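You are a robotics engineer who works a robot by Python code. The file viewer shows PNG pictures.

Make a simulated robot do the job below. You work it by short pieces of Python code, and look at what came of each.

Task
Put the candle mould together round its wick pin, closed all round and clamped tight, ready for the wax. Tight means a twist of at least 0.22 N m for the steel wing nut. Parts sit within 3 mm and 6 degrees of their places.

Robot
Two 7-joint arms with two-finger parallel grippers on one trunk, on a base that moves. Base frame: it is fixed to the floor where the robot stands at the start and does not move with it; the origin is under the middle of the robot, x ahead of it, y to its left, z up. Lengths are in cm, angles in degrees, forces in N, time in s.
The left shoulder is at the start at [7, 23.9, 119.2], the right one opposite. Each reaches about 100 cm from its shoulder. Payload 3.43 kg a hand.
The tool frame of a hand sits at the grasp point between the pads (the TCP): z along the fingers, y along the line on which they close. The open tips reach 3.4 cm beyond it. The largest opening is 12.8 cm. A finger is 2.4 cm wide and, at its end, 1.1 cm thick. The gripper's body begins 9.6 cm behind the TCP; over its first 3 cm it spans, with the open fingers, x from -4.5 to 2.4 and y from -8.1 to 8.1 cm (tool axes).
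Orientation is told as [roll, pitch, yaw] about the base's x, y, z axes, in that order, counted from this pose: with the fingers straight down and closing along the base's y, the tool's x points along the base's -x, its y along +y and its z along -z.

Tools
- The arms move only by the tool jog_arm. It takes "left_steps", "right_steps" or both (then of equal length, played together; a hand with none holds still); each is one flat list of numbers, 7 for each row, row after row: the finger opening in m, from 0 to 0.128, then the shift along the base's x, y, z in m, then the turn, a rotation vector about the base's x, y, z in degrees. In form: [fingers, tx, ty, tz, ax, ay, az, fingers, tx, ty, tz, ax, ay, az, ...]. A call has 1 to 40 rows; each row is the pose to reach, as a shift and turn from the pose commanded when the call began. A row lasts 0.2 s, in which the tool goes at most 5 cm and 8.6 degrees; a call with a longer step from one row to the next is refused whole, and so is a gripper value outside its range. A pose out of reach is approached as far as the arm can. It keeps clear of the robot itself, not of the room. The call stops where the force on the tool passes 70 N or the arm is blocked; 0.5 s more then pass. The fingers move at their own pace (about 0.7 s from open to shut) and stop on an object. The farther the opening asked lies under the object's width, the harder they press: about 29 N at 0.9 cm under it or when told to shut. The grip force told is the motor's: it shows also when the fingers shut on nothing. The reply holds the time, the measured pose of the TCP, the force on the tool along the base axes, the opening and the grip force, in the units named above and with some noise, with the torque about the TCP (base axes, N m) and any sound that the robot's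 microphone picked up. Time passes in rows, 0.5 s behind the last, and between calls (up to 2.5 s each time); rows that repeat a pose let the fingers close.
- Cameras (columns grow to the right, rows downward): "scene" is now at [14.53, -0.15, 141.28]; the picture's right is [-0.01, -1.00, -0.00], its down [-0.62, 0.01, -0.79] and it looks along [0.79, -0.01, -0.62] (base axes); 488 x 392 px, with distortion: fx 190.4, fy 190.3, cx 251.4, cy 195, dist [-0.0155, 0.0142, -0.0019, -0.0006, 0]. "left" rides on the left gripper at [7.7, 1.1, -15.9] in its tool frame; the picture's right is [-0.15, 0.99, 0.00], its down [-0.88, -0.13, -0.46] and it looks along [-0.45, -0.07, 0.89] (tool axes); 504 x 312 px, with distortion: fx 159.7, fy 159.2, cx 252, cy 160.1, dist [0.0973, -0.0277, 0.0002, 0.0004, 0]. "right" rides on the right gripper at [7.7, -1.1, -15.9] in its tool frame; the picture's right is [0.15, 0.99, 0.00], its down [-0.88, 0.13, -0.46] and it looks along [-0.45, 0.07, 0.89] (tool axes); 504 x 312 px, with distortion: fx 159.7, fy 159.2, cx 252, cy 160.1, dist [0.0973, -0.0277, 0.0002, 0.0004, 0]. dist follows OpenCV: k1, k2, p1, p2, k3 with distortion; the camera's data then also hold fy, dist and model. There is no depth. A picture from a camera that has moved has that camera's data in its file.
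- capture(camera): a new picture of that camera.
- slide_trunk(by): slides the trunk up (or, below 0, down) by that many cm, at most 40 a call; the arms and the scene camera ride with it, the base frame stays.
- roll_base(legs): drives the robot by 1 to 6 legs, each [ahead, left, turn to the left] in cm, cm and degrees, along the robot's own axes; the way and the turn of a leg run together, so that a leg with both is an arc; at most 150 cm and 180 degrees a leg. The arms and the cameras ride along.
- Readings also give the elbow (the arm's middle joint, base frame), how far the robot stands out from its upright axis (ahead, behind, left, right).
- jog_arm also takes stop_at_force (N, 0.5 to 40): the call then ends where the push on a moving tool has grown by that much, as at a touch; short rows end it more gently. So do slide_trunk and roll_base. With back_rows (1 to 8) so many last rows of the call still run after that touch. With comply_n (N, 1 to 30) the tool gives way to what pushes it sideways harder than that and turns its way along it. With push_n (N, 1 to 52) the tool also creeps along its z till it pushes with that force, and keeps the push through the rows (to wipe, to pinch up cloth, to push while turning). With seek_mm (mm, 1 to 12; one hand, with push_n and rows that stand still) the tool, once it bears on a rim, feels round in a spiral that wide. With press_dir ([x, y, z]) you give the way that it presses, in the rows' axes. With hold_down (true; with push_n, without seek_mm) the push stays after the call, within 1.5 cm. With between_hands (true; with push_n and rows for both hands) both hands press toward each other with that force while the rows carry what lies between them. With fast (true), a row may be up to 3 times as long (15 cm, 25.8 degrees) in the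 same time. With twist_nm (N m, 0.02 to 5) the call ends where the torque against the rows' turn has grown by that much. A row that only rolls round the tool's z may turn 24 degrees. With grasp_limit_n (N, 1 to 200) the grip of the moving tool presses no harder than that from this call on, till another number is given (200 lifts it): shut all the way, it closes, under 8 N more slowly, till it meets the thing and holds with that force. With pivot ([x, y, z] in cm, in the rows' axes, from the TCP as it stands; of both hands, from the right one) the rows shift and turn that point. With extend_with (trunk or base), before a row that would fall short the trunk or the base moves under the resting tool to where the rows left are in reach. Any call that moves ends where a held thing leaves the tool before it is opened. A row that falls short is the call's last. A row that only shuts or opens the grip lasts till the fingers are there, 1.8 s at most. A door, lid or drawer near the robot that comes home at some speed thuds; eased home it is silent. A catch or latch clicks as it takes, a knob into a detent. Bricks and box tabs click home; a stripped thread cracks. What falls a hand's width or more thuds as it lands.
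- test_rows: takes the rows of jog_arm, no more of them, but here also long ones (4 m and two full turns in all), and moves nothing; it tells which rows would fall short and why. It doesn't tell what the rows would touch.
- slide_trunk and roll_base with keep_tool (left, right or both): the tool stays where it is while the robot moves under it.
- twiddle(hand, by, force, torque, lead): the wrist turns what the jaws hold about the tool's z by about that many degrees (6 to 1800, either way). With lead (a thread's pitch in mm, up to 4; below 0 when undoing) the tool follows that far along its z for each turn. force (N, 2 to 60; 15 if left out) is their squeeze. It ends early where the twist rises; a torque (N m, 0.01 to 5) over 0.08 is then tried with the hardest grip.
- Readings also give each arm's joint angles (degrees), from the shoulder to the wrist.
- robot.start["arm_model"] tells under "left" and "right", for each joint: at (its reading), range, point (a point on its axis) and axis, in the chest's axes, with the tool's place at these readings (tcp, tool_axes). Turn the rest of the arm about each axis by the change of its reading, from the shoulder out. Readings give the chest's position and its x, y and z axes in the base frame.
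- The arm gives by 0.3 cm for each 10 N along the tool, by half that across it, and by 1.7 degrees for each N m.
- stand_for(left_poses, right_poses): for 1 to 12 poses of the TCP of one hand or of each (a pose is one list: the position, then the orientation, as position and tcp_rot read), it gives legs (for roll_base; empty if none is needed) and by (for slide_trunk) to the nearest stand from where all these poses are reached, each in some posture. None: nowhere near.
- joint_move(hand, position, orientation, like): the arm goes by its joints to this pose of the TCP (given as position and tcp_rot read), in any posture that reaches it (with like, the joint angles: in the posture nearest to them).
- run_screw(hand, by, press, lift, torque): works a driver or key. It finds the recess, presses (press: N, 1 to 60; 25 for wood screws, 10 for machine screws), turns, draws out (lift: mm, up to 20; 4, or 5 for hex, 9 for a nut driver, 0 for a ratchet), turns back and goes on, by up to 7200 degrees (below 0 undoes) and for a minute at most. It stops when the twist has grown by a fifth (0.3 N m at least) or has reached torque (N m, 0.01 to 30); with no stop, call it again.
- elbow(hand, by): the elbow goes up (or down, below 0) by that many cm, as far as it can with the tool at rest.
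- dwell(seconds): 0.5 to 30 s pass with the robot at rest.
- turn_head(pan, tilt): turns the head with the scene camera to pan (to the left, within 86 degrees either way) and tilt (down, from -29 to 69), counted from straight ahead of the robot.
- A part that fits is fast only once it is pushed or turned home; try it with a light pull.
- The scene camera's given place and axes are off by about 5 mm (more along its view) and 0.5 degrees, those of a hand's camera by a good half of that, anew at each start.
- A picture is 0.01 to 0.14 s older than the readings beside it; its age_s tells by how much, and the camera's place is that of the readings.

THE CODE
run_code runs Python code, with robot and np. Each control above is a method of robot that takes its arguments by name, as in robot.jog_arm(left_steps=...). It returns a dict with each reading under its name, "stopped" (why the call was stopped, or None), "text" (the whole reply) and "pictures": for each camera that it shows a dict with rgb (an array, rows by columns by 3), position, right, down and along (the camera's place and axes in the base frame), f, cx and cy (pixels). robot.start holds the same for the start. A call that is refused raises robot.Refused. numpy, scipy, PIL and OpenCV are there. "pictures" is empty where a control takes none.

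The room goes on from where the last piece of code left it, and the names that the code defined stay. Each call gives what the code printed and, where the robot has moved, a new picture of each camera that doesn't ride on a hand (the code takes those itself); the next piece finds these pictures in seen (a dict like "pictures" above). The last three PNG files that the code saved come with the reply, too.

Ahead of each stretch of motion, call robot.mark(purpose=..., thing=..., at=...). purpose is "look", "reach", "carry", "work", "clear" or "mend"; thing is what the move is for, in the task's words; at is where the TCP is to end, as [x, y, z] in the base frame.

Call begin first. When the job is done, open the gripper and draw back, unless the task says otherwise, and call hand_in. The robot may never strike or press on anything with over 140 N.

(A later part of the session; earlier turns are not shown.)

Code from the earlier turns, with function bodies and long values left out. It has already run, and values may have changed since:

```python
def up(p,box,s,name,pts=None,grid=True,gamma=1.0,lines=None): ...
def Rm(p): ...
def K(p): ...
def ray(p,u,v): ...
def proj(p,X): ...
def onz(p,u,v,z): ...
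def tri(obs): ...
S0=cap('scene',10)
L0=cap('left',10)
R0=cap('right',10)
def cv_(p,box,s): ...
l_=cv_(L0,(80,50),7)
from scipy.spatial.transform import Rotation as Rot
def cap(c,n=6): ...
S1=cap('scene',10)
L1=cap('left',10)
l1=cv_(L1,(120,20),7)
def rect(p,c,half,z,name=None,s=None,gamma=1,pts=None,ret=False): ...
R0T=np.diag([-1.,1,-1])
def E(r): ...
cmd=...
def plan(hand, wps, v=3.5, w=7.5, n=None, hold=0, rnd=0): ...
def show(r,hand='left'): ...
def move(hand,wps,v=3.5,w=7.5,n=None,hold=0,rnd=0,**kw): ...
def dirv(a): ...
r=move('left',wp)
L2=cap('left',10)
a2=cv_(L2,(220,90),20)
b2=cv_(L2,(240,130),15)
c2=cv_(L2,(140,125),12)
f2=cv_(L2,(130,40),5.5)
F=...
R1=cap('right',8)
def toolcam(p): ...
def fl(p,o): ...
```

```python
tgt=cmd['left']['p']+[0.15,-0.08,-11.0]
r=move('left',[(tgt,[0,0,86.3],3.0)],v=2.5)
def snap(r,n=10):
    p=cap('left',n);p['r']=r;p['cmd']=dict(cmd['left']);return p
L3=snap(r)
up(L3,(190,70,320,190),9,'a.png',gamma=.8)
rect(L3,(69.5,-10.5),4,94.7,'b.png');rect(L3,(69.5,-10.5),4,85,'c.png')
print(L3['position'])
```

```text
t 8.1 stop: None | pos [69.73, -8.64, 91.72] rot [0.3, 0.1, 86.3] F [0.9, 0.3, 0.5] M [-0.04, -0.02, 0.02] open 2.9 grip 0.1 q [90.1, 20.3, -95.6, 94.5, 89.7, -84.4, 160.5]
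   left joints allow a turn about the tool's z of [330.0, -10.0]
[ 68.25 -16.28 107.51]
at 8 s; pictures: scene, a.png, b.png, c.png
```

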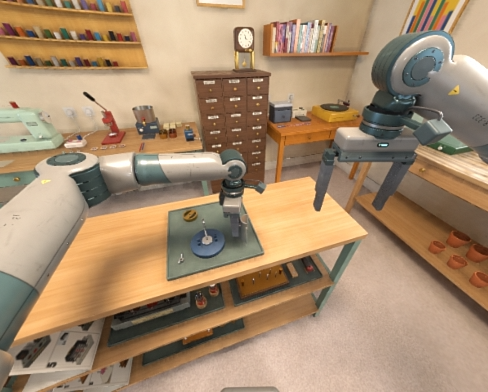

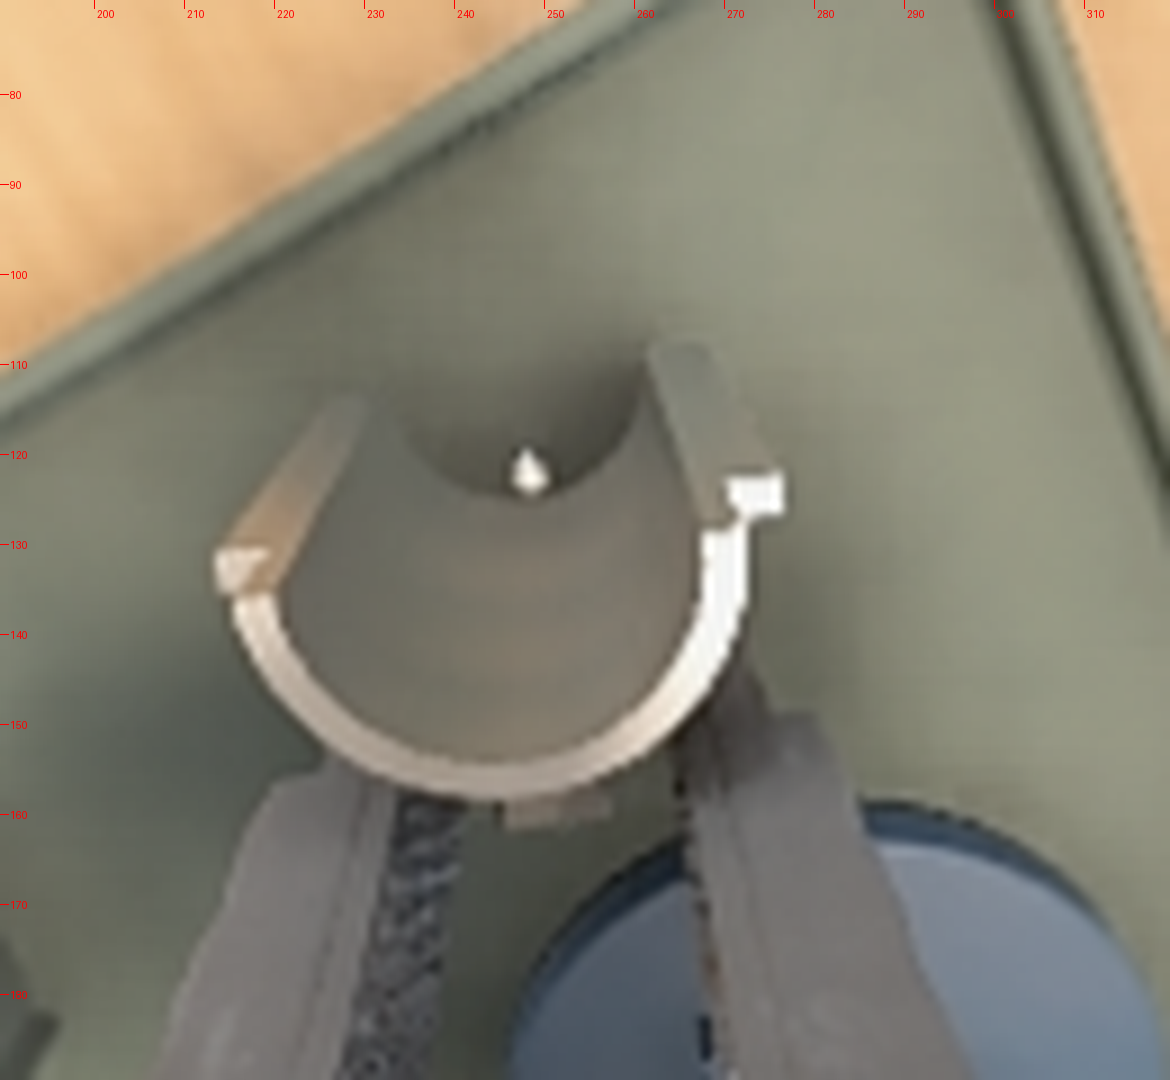

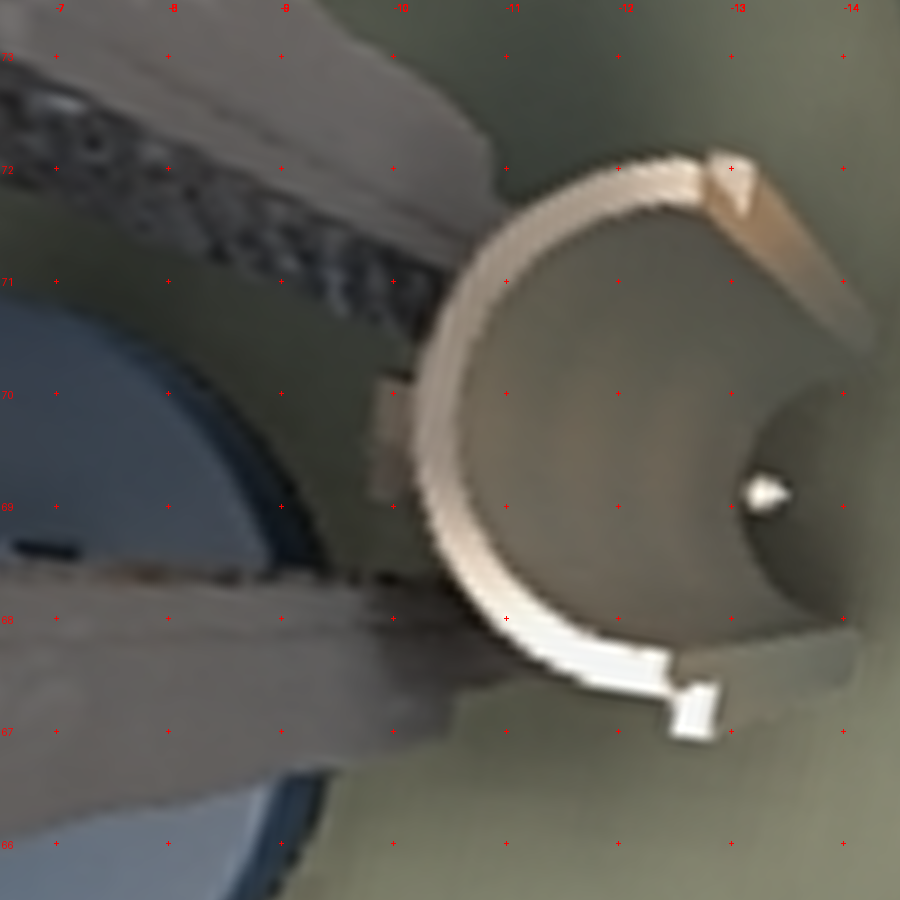

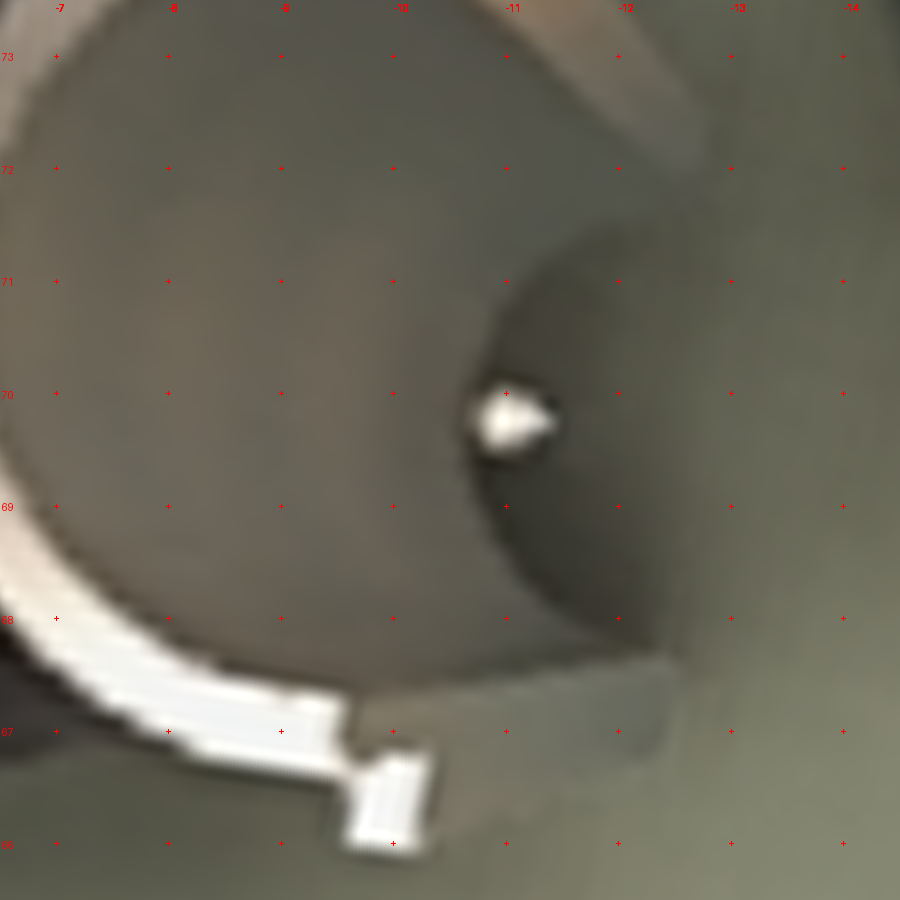

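```python
a3=cv_(L3,(190,70),9)
F={'At1':[l_(66,635),l1(47,490),a2(838,365),a3(725,548)],'At2':[l_(142,760),l1(119,654),a2(240,465),a3(256,612)],'Afl1':[l_(105,608),l1(79,472),a2(900,325),a3(757,494)],'peg':[a2(594,382),a3(530,475)],
'hc1':[l1(288,577),a2(562,866),a3(505,831)],'hc2':[l1(272,531),a2(704,840),a3(611,818)]}
for k,o in F.items(): print(k,*tri(o))
def totool(p,X):
    r=p['r'];T=E(r['left_tcp_rot']).as_matrix()@R0T;return (np.array(X)-r['left_position'])@T
for q,z in [((505,831),91.7),((611,818),91.7),((233,598),94.7),((747,523),94.7),((530,475),85.3),((527,446),85.3)]: print(onz(*a3(*q),z),totool(L3,onz(*a3(*q),z)))
up(L3,(230,140,350,215),10,'a.png',gamma=.6)
up(L1,(178,42,234,108),18,'b.png')
up(L0,(140,92,198,146),20,'c.png')
```

```text
At1 [ 67.49 -12.3   94.71] [array([0.72, 0.43]), array([-0.31,  0.17]), array([0.74, 0.  ]), array([ 0.42, -0.47])]
At2 [ 71.87 -12.57  94.68] [array([0.49, 0.19]), array([-0.41, -0.01]), array([ 0.33, -0.06]), array([0.12, 0.  ])]
Afl1 [ 67.05 -12.24  93.16] [array([0.4 , 0.11]), array([-0.39, -0.16]), array([ 0.07, -0.09]), array([-0.04,  0.17])]
peg [ 69.81 -11.02  84.94] [array([ 0.21, -0.02]), array([-0.29,  0.02])]
hc1 [70.6  -8.34 91.75] [array([0.09, 0.15]), array([ 0.18, -0.27]), array([-0.02,  0.31])]
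hc2 [69.3  -8.26 91.74] [array([0.12, 0.32]), array([ 0.54, -0.15]), array([-0.26,  0.11])]
[70.59 -8.35 91.7 ] [-0.35 -0.84  0.01]
[69.27 -8.25 91.7 ] [-0.36  0.48  0.02]
[ 72.04 -12.75  94.7 ] [ 3.96 -2.55 -2.99]
[ 67.3  -12.45  94.7 ] [ 3.96  2.2  -2.96]
[ 69.75 -11.09  85.3 ] [ 2.44 -0.21  6.42]
[ 69.7  -11.53  85.3 ] [ 2.88 -0.19  6.42]
at 8 s; pictures: a.png, b.png, c.png
```

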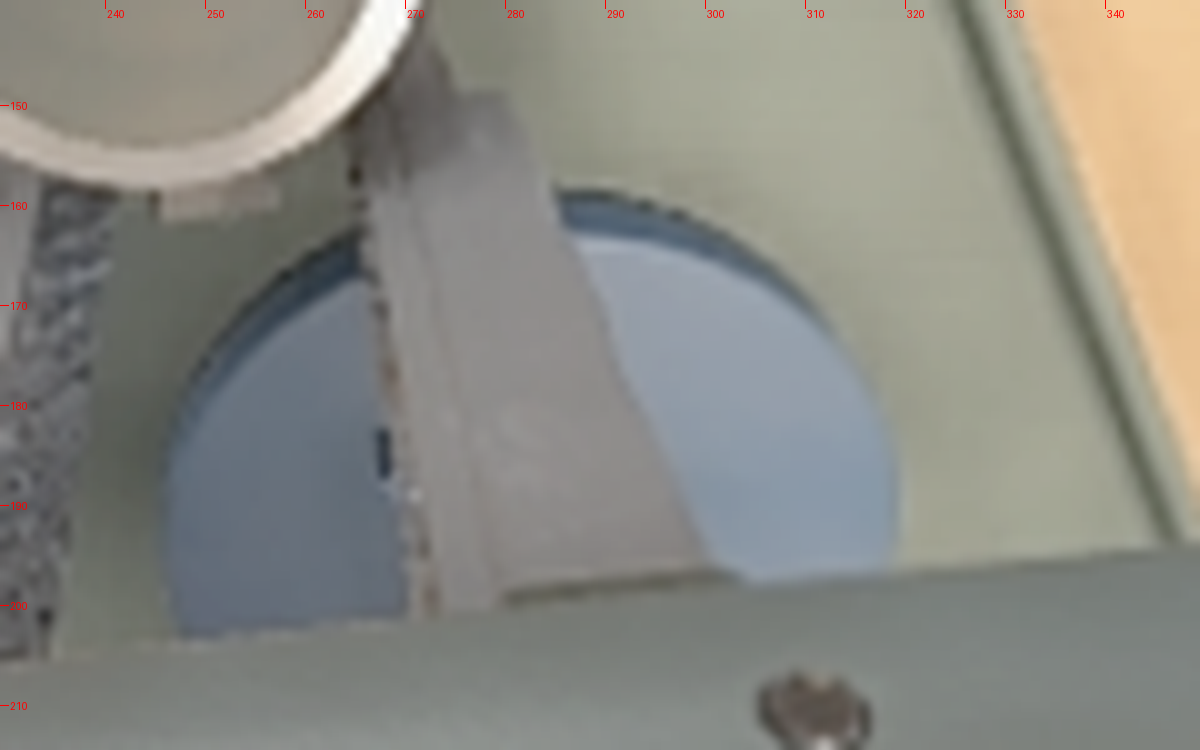

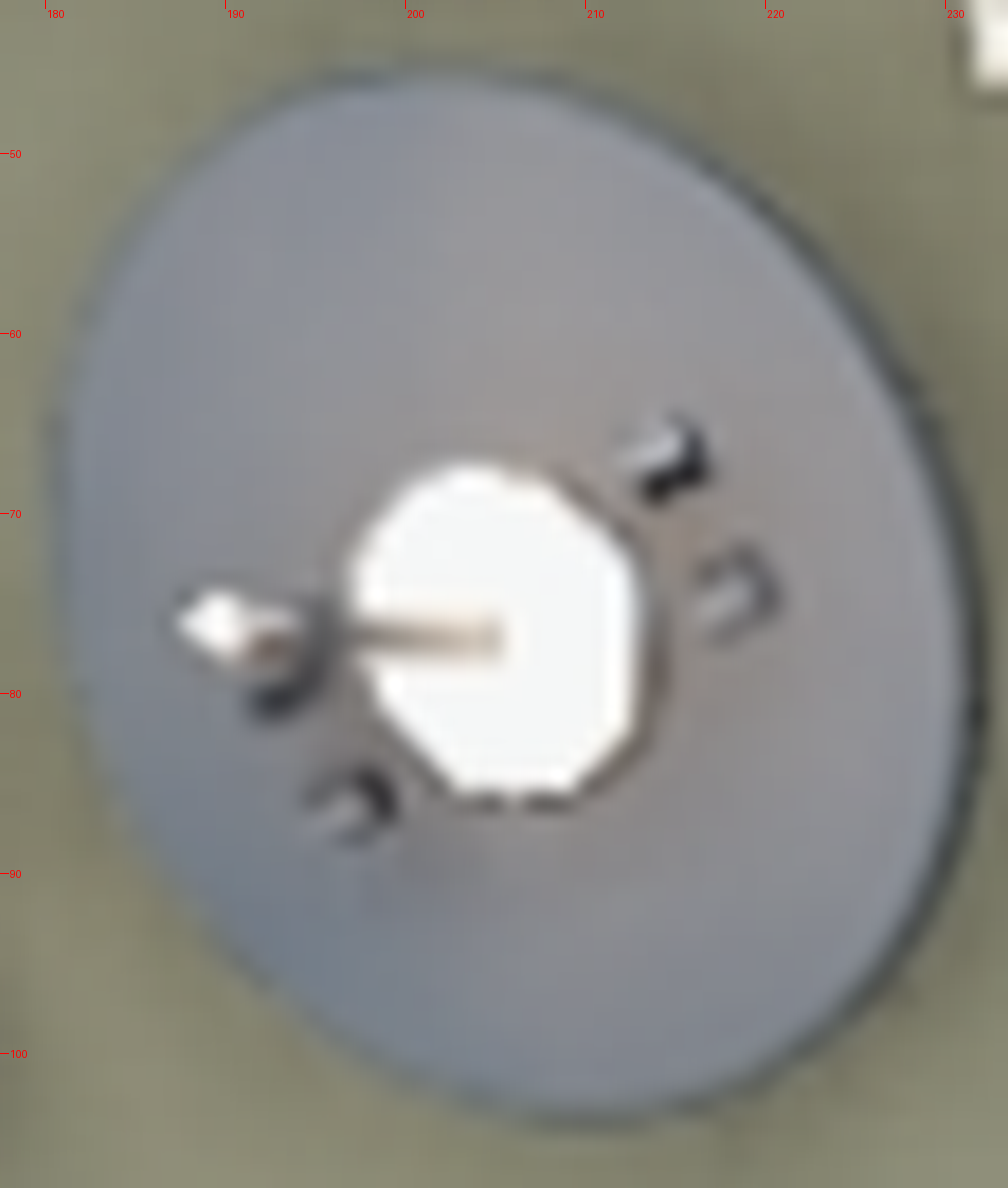

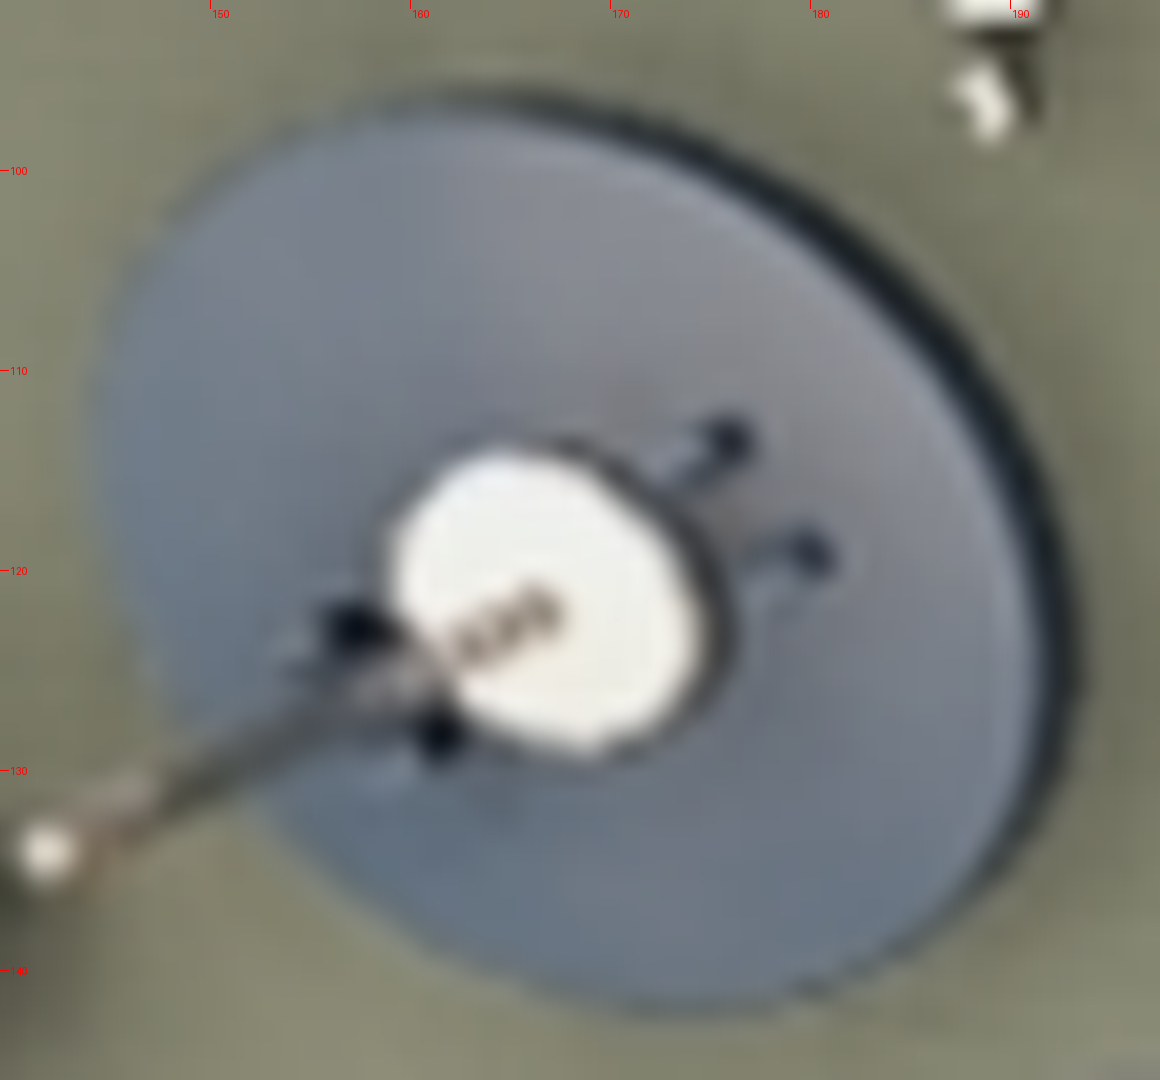

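```python
r=move('left',[(cmd['left']['p']+[0.1,0,0],None,0.0)],n=3,hold=3)
L4=snap(r)
up(L4,(190,70,320,190),9,'a.png',gamma=.8)
rect(L4,(69.5,-10.5),4,94.7,'b.png')
```

```text
t 9.9 stop: None | pos [69.93, -8.8, 91.61] rot [0.0, 0.0, 86.2] F [0.1, 0.0, 0.3] M [-0.03, -0.01, -0.01] open 1.34 grip 29.2 q [90.1, 20.2, -95.6, 94.5, 89.4, -84.4, 160.5]
   left_mean force [0.21, 0.21, 0.49]
   right_mean force [-0.07, 0.4, 0.03]
   left joints allow a turn about the tool's z of [330.0, -10.0]
at 10 s; pictures: scene, a.png, b.png
```

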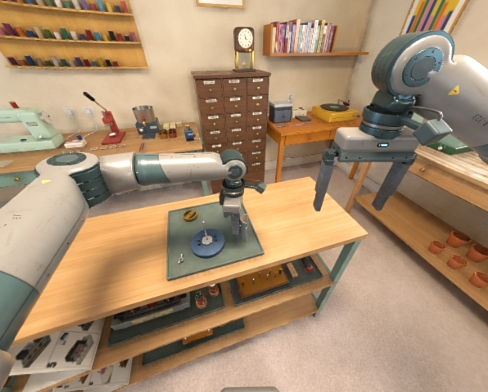

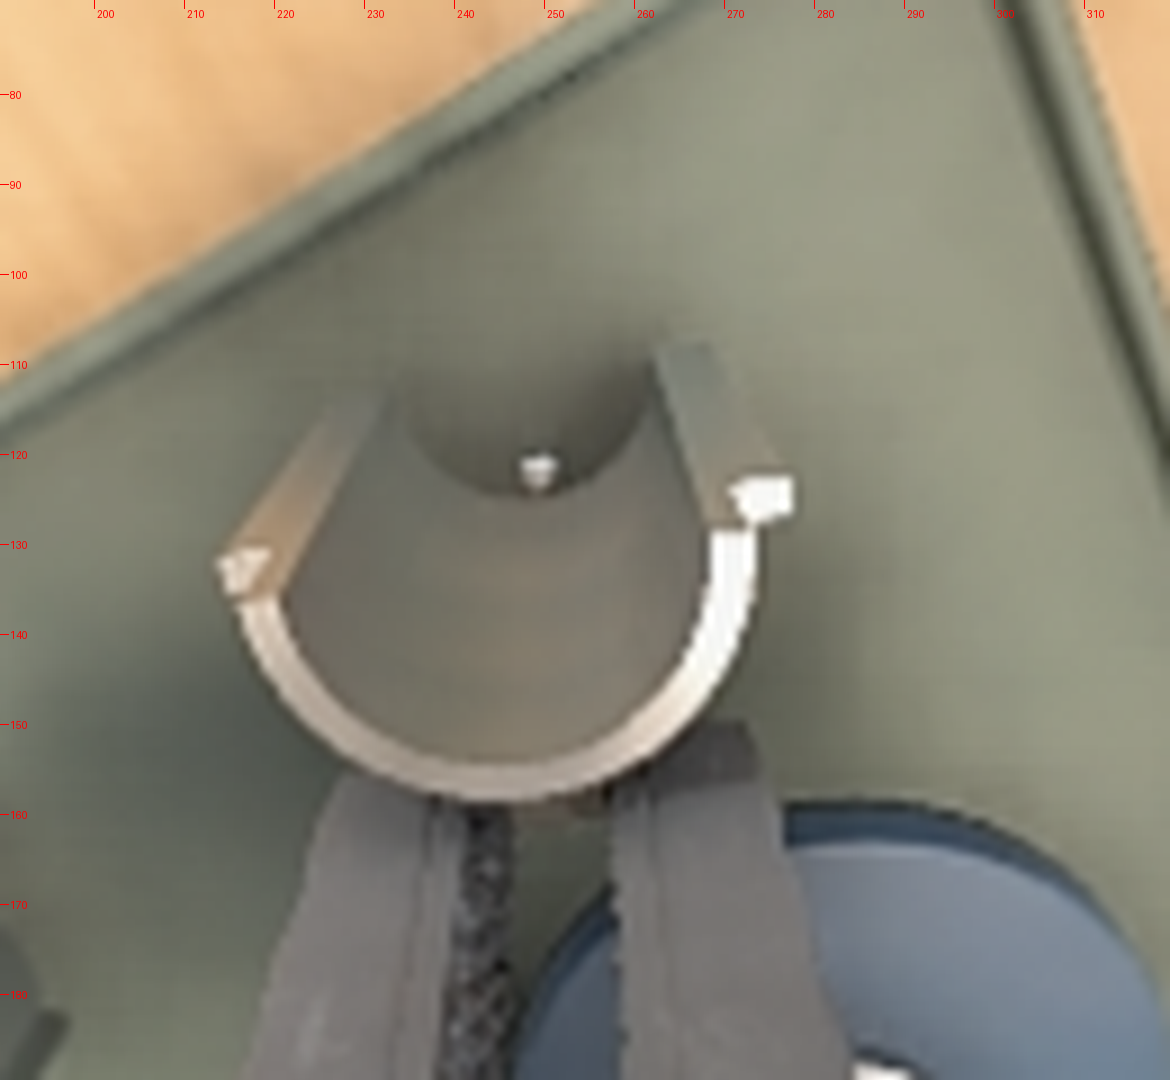

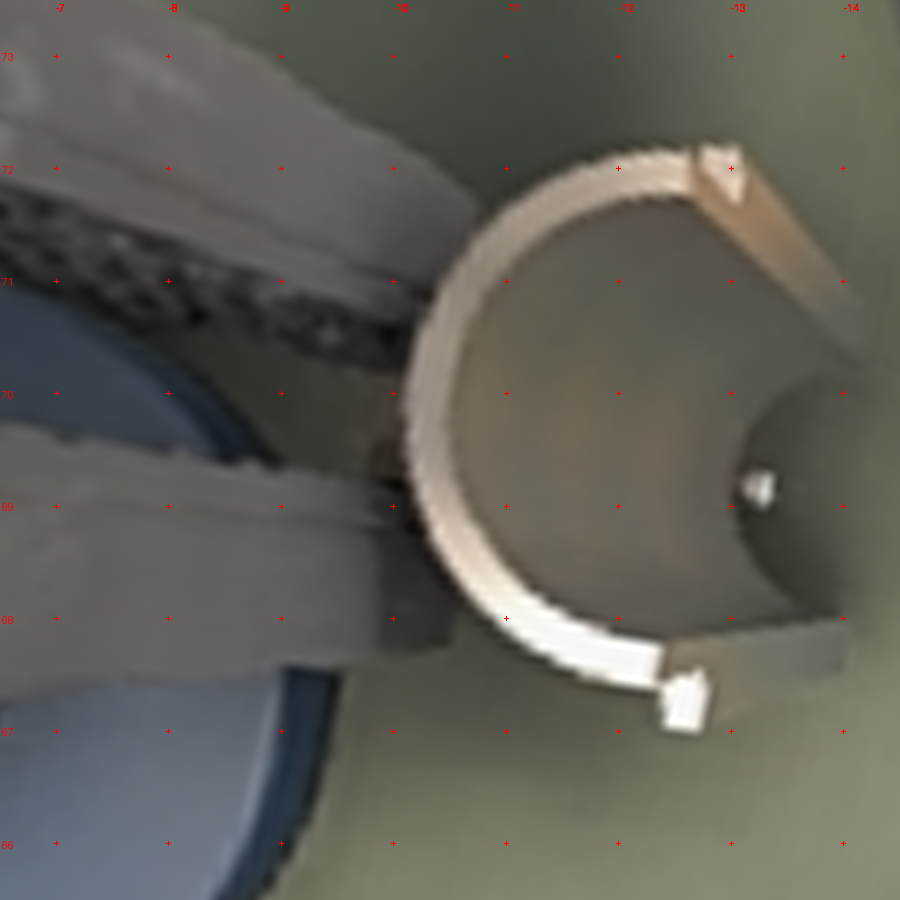

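```python
C=np.array([66.85,1.57,0]);H=17.3
zA=cmd['left']['p'][2]; print(cmd['left']['p'])
robot.mark(purpose='carry',thing='first mould half',at=list(C+3.9*dirv(H)+[0,0,92.9]))
r=move('left',[(cmd['left']['p']+[0,0,3.5],None,None),(C+8.9*dirv(H)+[0,0,zA+4],[0,0,H],None)],v=2.0,w=6,rnd=0.7,hold=2)
L5=snap(r)
up(L5,(0,0,504,312),2.5,'a.png')
up(L5,(180,30,310,170),8,'b.png',gamma=.8)
```

```text
[70.12 -8.64 91.5 ]
t 13.8 stop: None | pos [75.24, 4.23, 95.66] rot [0.1, 0.0, 17.4] F [-1.2, 0.0, -1.7] M [0.0, -0.02, 0.02] open 1.34 grip 28.5 q [92.6, 32.0, -93.6, 89.7, 92.0, -87.7, 75.0]
   left_mean force [0.38, 0.06, -0.93]
   right_mean force [-0.05, -0.04, -0.35]
   left joints allow a turn about the tool's z of [240.0, -100.0]
at 14 s; pictures: scene, a.png, b.png
```

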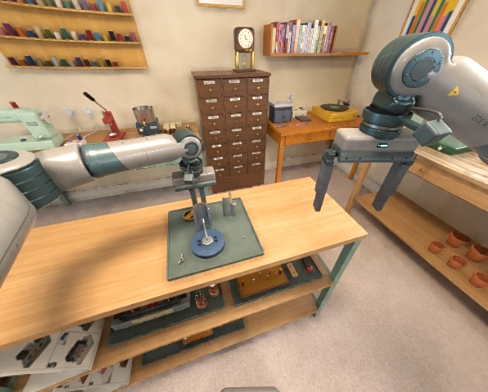

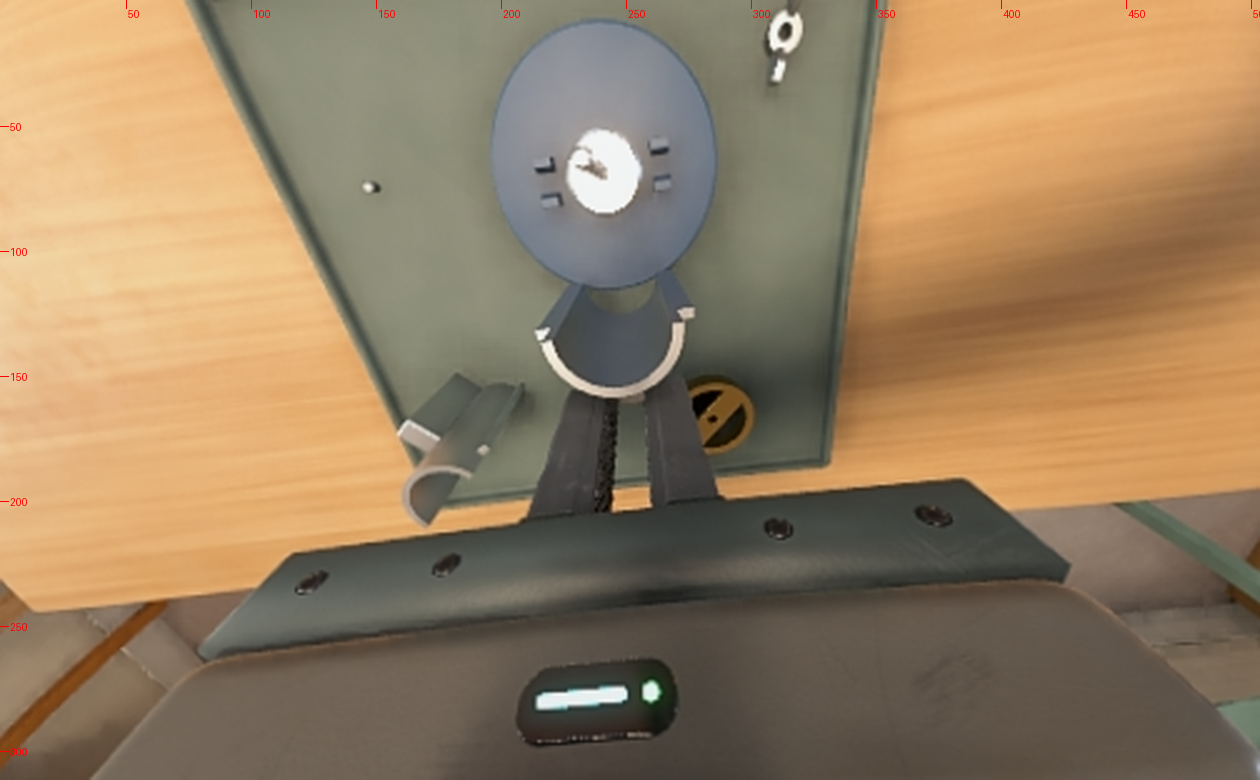

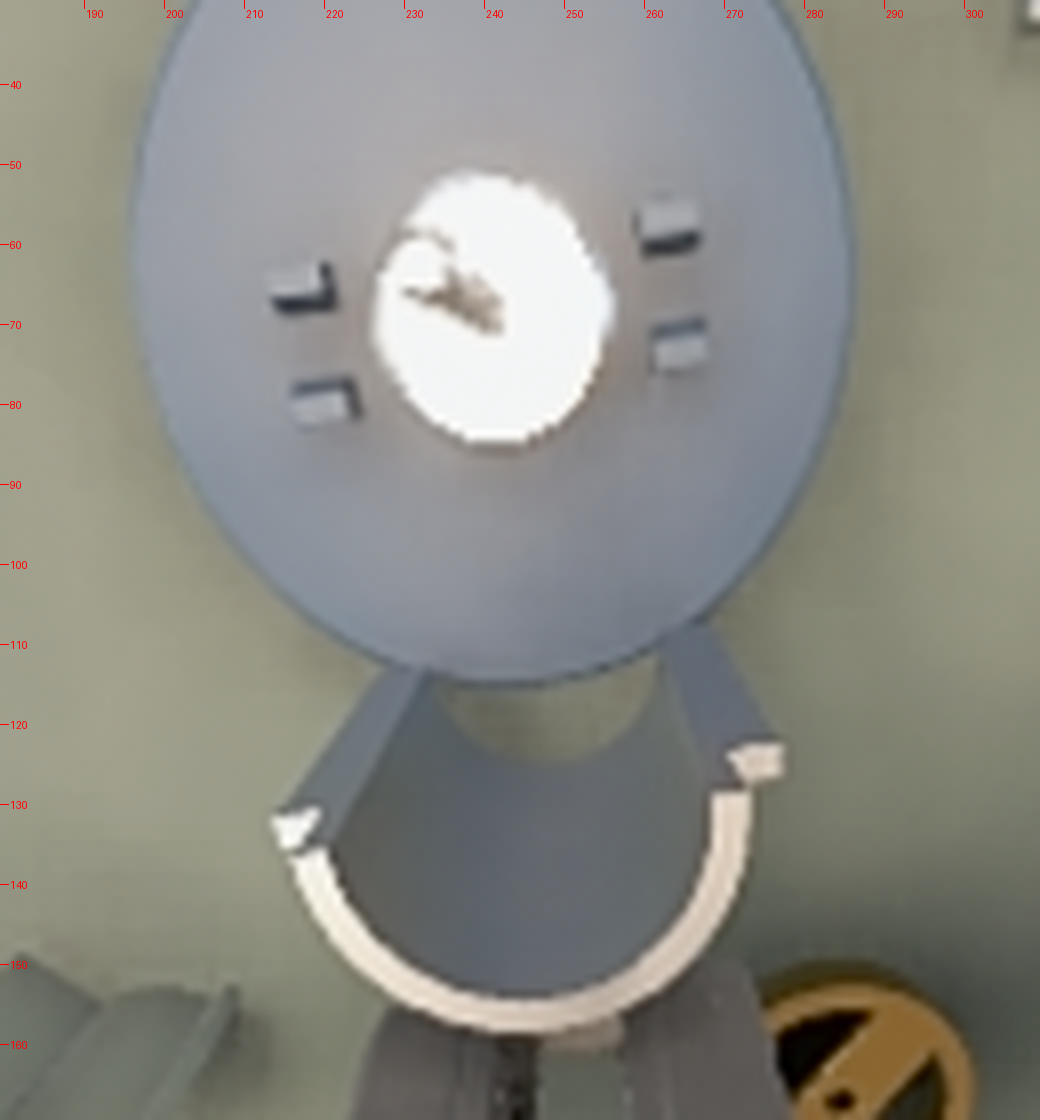

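```python
from scipy.ndimage import map_coordinates, gaussian_filter1d
from scipy.optimize import least_squares
def samp(p,X,ch=None):
    uv=proj(p,X.reshape(-1,3)); im=p.get('f32',p['rgb']).astype(float)
    g=im.mean(2) if ch is None else im@np.array(ch)
    return map_coordinates(g,[uv[:,1],uv[:,0]],order=3).reshape(X.shape[:-1]),uv.reshape(X.shape[:-1]+(2,))
def edges(p,c,z,r0,dr,angs,sign,ch=None,minc=0):
    rr=np.linspace(r0-dr,r0+dr,61);a=np.radians(angs)
    X=np.stack([c[0]+np.outer(np.cos(a),rr),c[1]+np.outer(np.sin(a),rr),np.full((len(a),61),z)],-1)
    v,uv=samp(p,X,ch);g=sign*gaussian_filter1d(v,2,axis=1,order=1);k=g.argmax(1);ok=(k>2)&(k<58)&(g.max(1)>minc)
    i=np.arange(len(a))[ok];return X[i,k[ok]],uv[i,k[ok]]
def circ(P,r=None):
    c0=P[:,:2].mean(0)
    if r is None:
        s=least_squares(lambda x:np.hypot(*(P[:,:2]-x[:2]).T)-x[2],[*c0,2],loss='soft_l1',f_scale=.03)
    else: s=least_squares(lambda x:np.hypot(*(P[:,:2]-x[:2]).T)-r,c0,loss='soft_l1',f_scale=.03)
    return s.x,np.round(np.median(abs(s.fun)),3),len(P)
np.set_printoptions(precision=3)
for z in (86.9,87.2):
    for n,p in [('L0',L0),('L1',L1),('L5',L5)]:
        P,uv=edges(p,C,z,1.85,.5,np.arange(0,360,6),-1);print('boss',n,z,circ(P))
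    P,uv=edges(L2,C,z,1.85,.5,np.arange(-80,80,6),-1);print('boss L2',z,circ(P))
for z in (86.0,86.4):
    for n,p,an in [('L0',L0,np.arange(0,360,6)),('L1',L1,np.arange(0,360,6)),('L2',L2,np.r_[-80:80:4,190:235:4]),('L4',L4,np.r_[-175:-60:3,-35:0:3]),('L5',L5,np.arange(30,330,6))]:
        P,uv=edges(p,C,z,5.7,.6,an,-1,[0,0,1]);print('base',n,z,circ(P))
rect(L5,C,4.5,86.7,'a.png')
print(L5['position'],L4['position'])
rect(L5,C+5.8*dirv(H),4,88.8,'b.png',gamma=.8);rect(L5,C+5.8*dirv(H),4,98.7,'c.png',gamma=.8)
```

```text
boss L0 86.9 (array([66.855,  1.345,  1.852]), np.float64(0.032), 60)
boss L1 86.9 (array([66.875,  1.525,  1.828]), np.float64(0.026), 60)
boss L5 86.9 (array([66.831,  1.607,  1.819]), np.float64(0.029), 60)
boss L2 86.9 (array([66.895,  1.847,  1.885]), np.float64(0.035), 27)
boss L0 87.2 (array([66.809,  1.511,  1.839]), np.float64(0.029), 60)
boss L1 87.2 (array([66.887,  1.599,  1.814]), np.float64(0.027), 60)
boss L5 87.2 (array([66.839,  1.624,  1.796]), np.float64(0.029), 60)
boss L2 87.2 (array([66.922,  1.665,  1.854]), np.float64(0.034), 27)
base L0 86.0 (array([66.839,  1.413,  5.84 ]), np.float64(0.031), 60)
base L1 86.0 (array([66.908,  1.575,  5.843]), np.float64(0.021), 60)
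base L2 86.0 (array([66.983,  1.65 ,  5.881]), np.float64(0.033), 52)
base L4 86.0 (array([67.051,  1.925,  6.061]), np.float64(0.049), 50)
base L5 86.0 (array([66.864,  1.603,  5.898]), np.float64(0.021), 50)
base L0 86.4 (array([66.784,  1.62 ,  5.793]), np.float64(0.033), 60)
base L1 86.4 (array([66.923,  1.667,  5.794]), np.float64(0.024), 60)
base L2 86.4 (array([66.995,  1.441,  5.817]), np.float64(0.03), 52)
base L4 86.4 (array([67.035,  1.674,  5.988]), np.float64(0.036), 51)
base L5 86.4 (array([66.872,  1.626,  5.805]), np.float64(0.022), 50)
[ 67.49   3.11 111.36] [ 68.29 -16.22 107.43]
at 14 s; pictures: a.png, b.png, c.png
```

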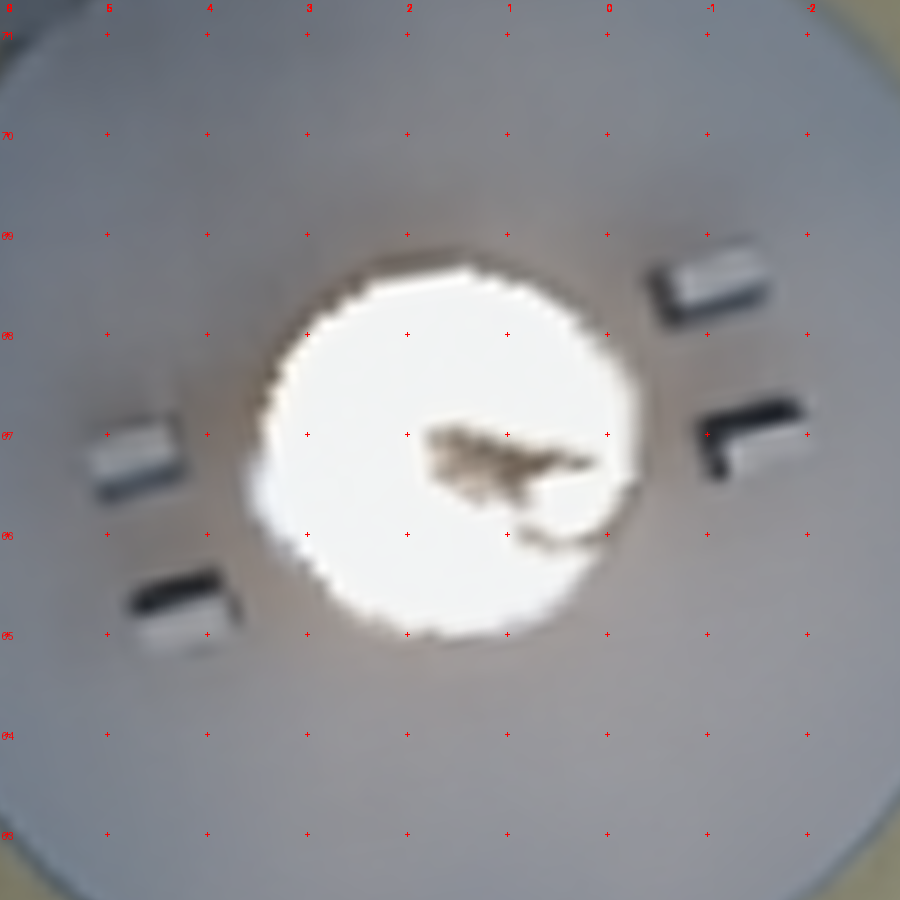

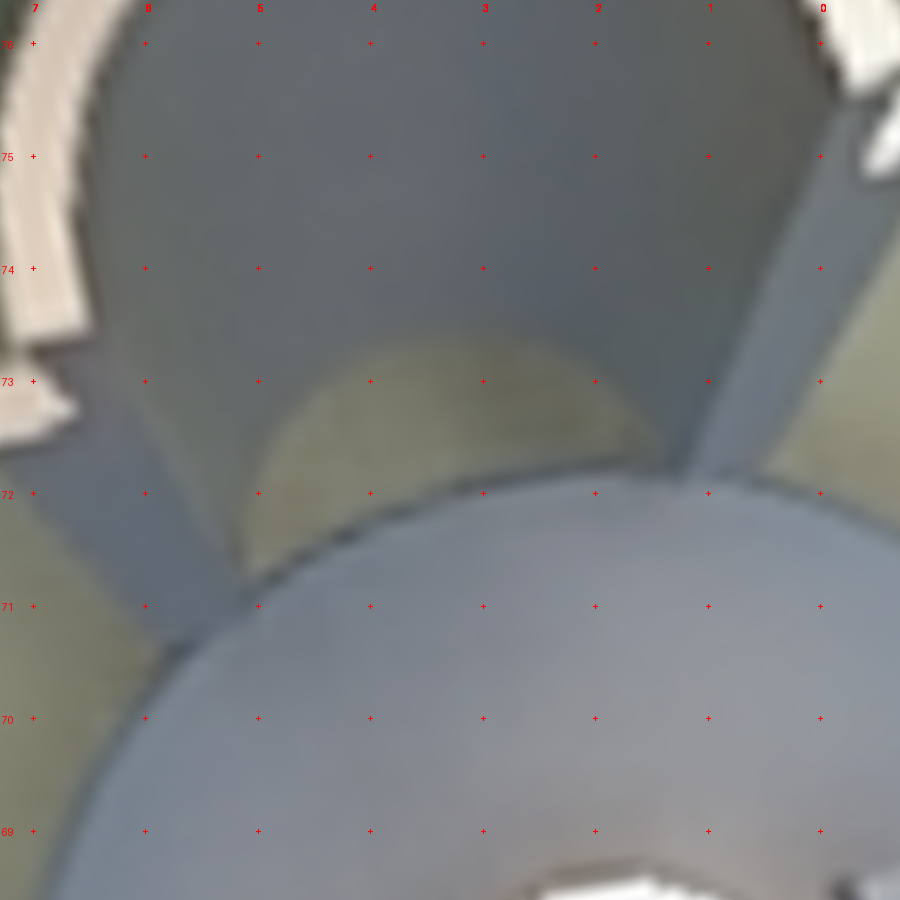

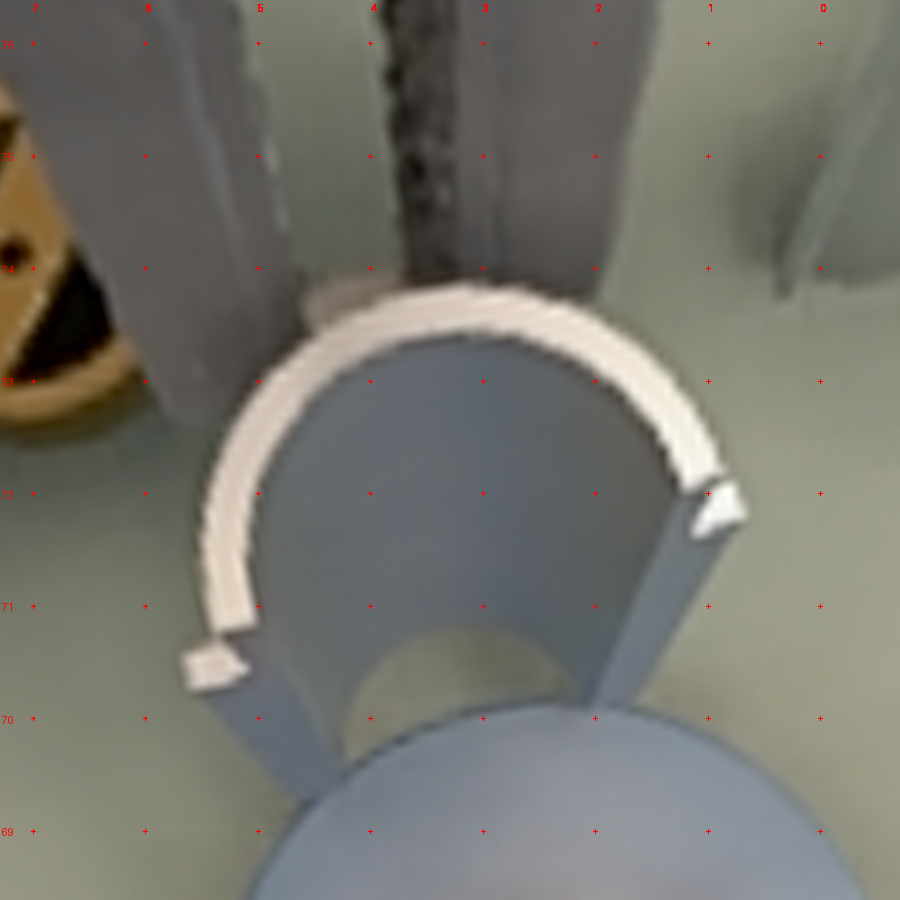

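```python
cA=np.array([71.45,3.1])
for z in (88.6,88.8,89.0):
    P,uv=edges(L5,cA,z,2.0,.35,np.arange(-45,88,4),1,[-1,0,1]);print('foot',z,circ(P))
for z in (98.55,98.7):
    P,uv=edges(L5,cA,z,2.0,.25,np.arange(-62,98,4),1);print('rim in',z,circ(P))
    P,uv=edges(L5,cA,z,2.4,.25,np.arange(-62,98,4),-1);print('rim out',z,circ(P))
def rc(c,half): return lambda px,py:np.array([c[0]+half-py*2*half/900,c[1]+half-px*2*half/900])
g=rc(C+5.8*dirv(H),4)
for a,b in [((232,631),(704,483)),((215,688),(720,528))]:
    d=g(*a)-g(*b);print(np.degrees(np.arctan2(d[1],d[0]))-90,(g(*a)+g(*b))/2)
g5=cv_(L5,(0,0),2.5)
print(tri([a2(594,382),a3(530,475),g5(369,186)]))
up(L5,(140,135,220,220),12,'a.png',gamma=.8);up(L5,(295,0,335,45),22,'b.png');up(L5,(265,140,315,190),20,'c.png')
```

```text
foot 88.6 (array([71.441,  3.148,  2.028]), np.float64(0.012), 34)
foot 88.8 (array([71.415,  3.15 ,  2.003]), np.float64(0.013), 34)
foot 89.0 (array([71.38 ,  3.15 ,  1.984]), np.float64(0.01), 34)
rim in 98.55 (array([71.505,  3.118,  2.016]), np.float64(0.006), 40)
rim out 98.55 (array([71.517,  3.124,  2.39 ]), np.float64(0.009), 40)
rim in 98.7 (array([71.46 ,  3.119,  1.991]), np.float64(0.006), 40)
rim out 98.7 (array([71.471,  3.123,  2.362]), np.float64(0.008), 40)
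17.40930274695677 [71.437  3.135]
17.57985142665541 [70.983  3.139]
(array([ 69.733, -11.101,  85.359]), [array([ 0.47, -0.18]), array([0.09, 0.03]), array([0.14, 0.91])])
at 14 s; pictures: a.png, b.png, c.png
```

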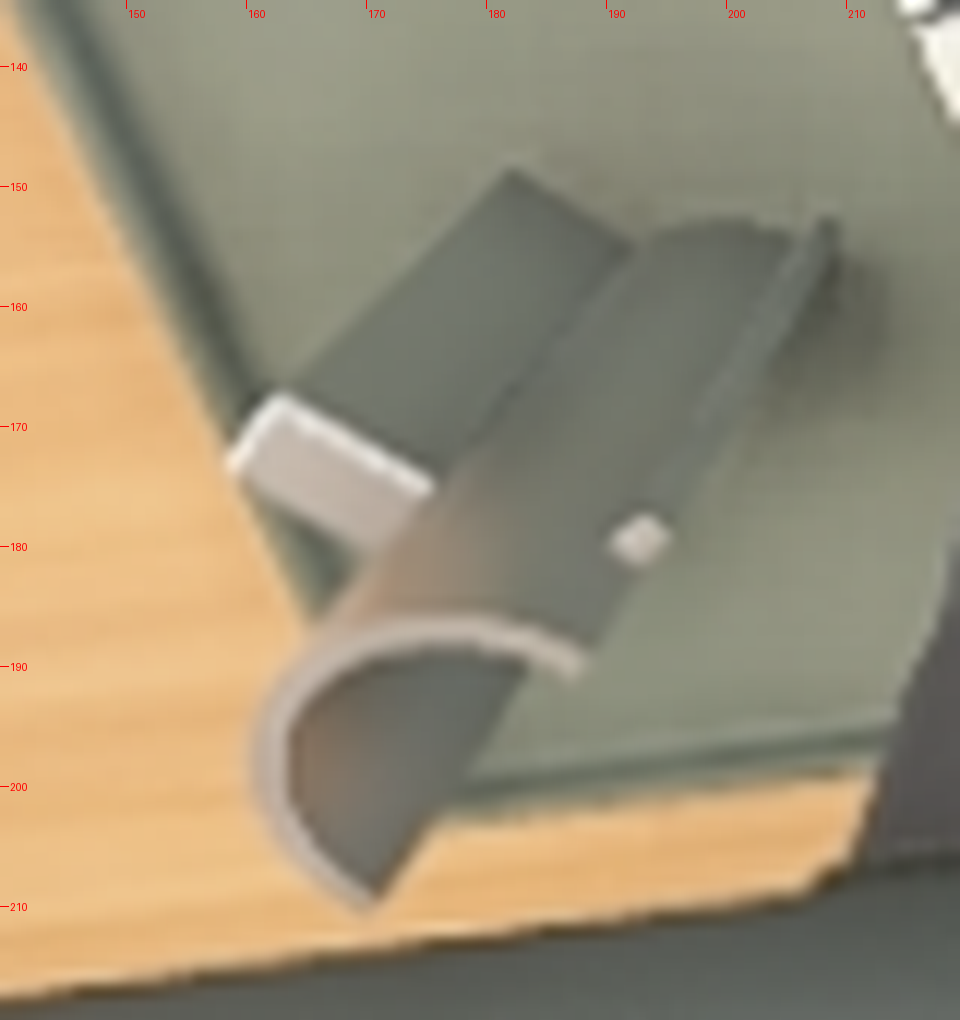

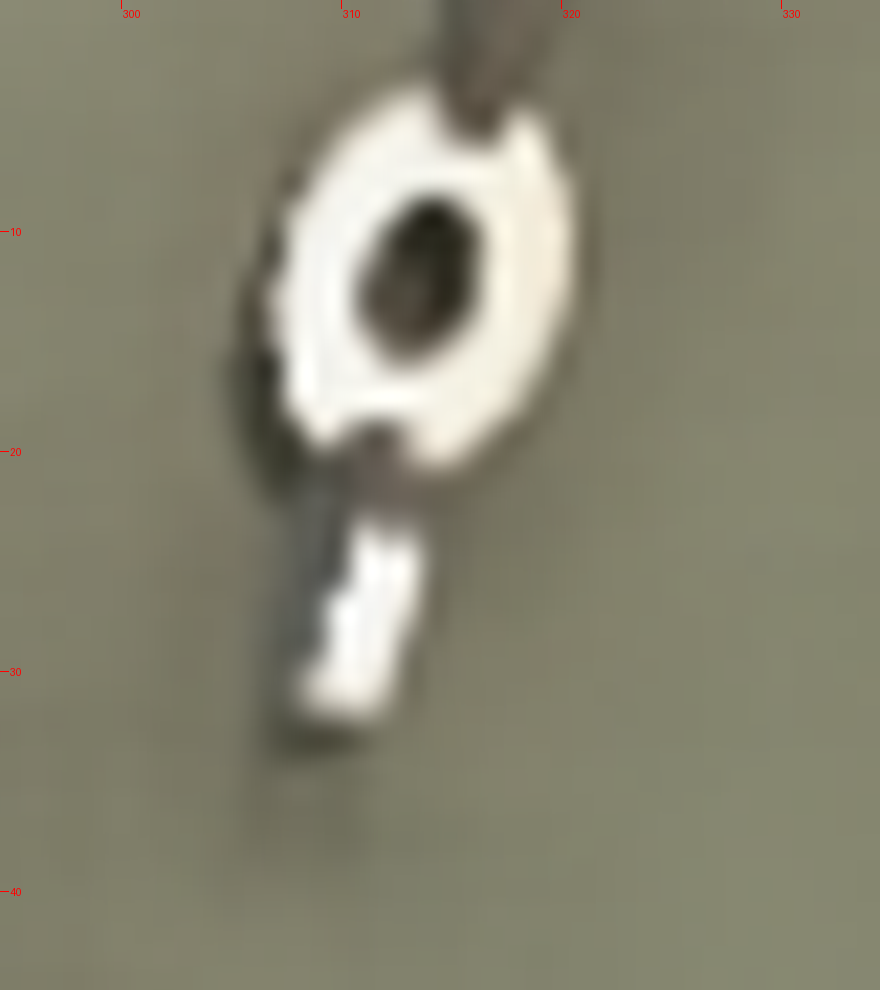

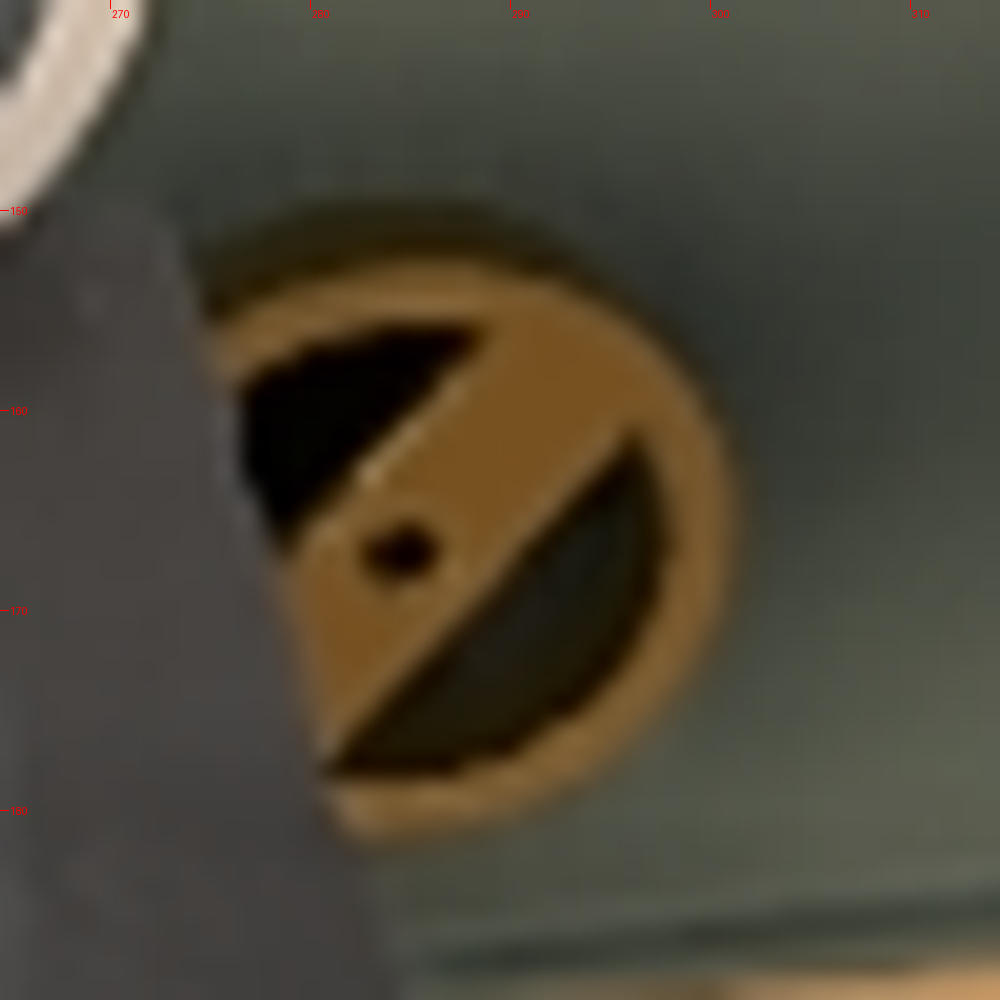

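```python
C=np.array([66.86,1.62,0]);H=16.9
def about(hand,pt,to,rv):
    # new command so that the point pt (riding with the tool) goes to `to`, turned by rv
    c=cmd[hand];D=Rot.from_rotvec(rv,degrees=True)
    return np.array(to,float)+D.apply(c['p']-np.array(pt,float)),D*c['R']
p,R=about('left',[71.42,3.15,88.8],C+0.06*dirv(H)+[0,0,87.65],[0,0,-0.55])
r=move('left',[(p,R,None)],v=1.0,hold=2)
L6=snap(r)
up(L6,(190,60,320,180),9,'a.png',gamma=.8)
rect(L6,C,4.5,87.65,'b.png',gamma=.8);print(L6['position'])
```

```text
t 15.9 stop: None | pos [70.69, 2.71, 94.36] rot [0.2, 0.0, 17.0] F [0.6, 0.4, -1.5] M [-0.01, -0.01, 0.02] open 1.34 grip 28.4 q [91.5, 33.5, -93.6, 99.3, 90.6, -87.2, 82.6]
   left_mean force [-0.07, -0.29, -0.69]
   right_mean force [-0.26, 0.02, -0.16]
   left joints allow a turn about the tool's z of [250.0, -90.0]
[ 63.04   1.48 110.25]
at 16 s; pictures: scene, a.png, b.png
```

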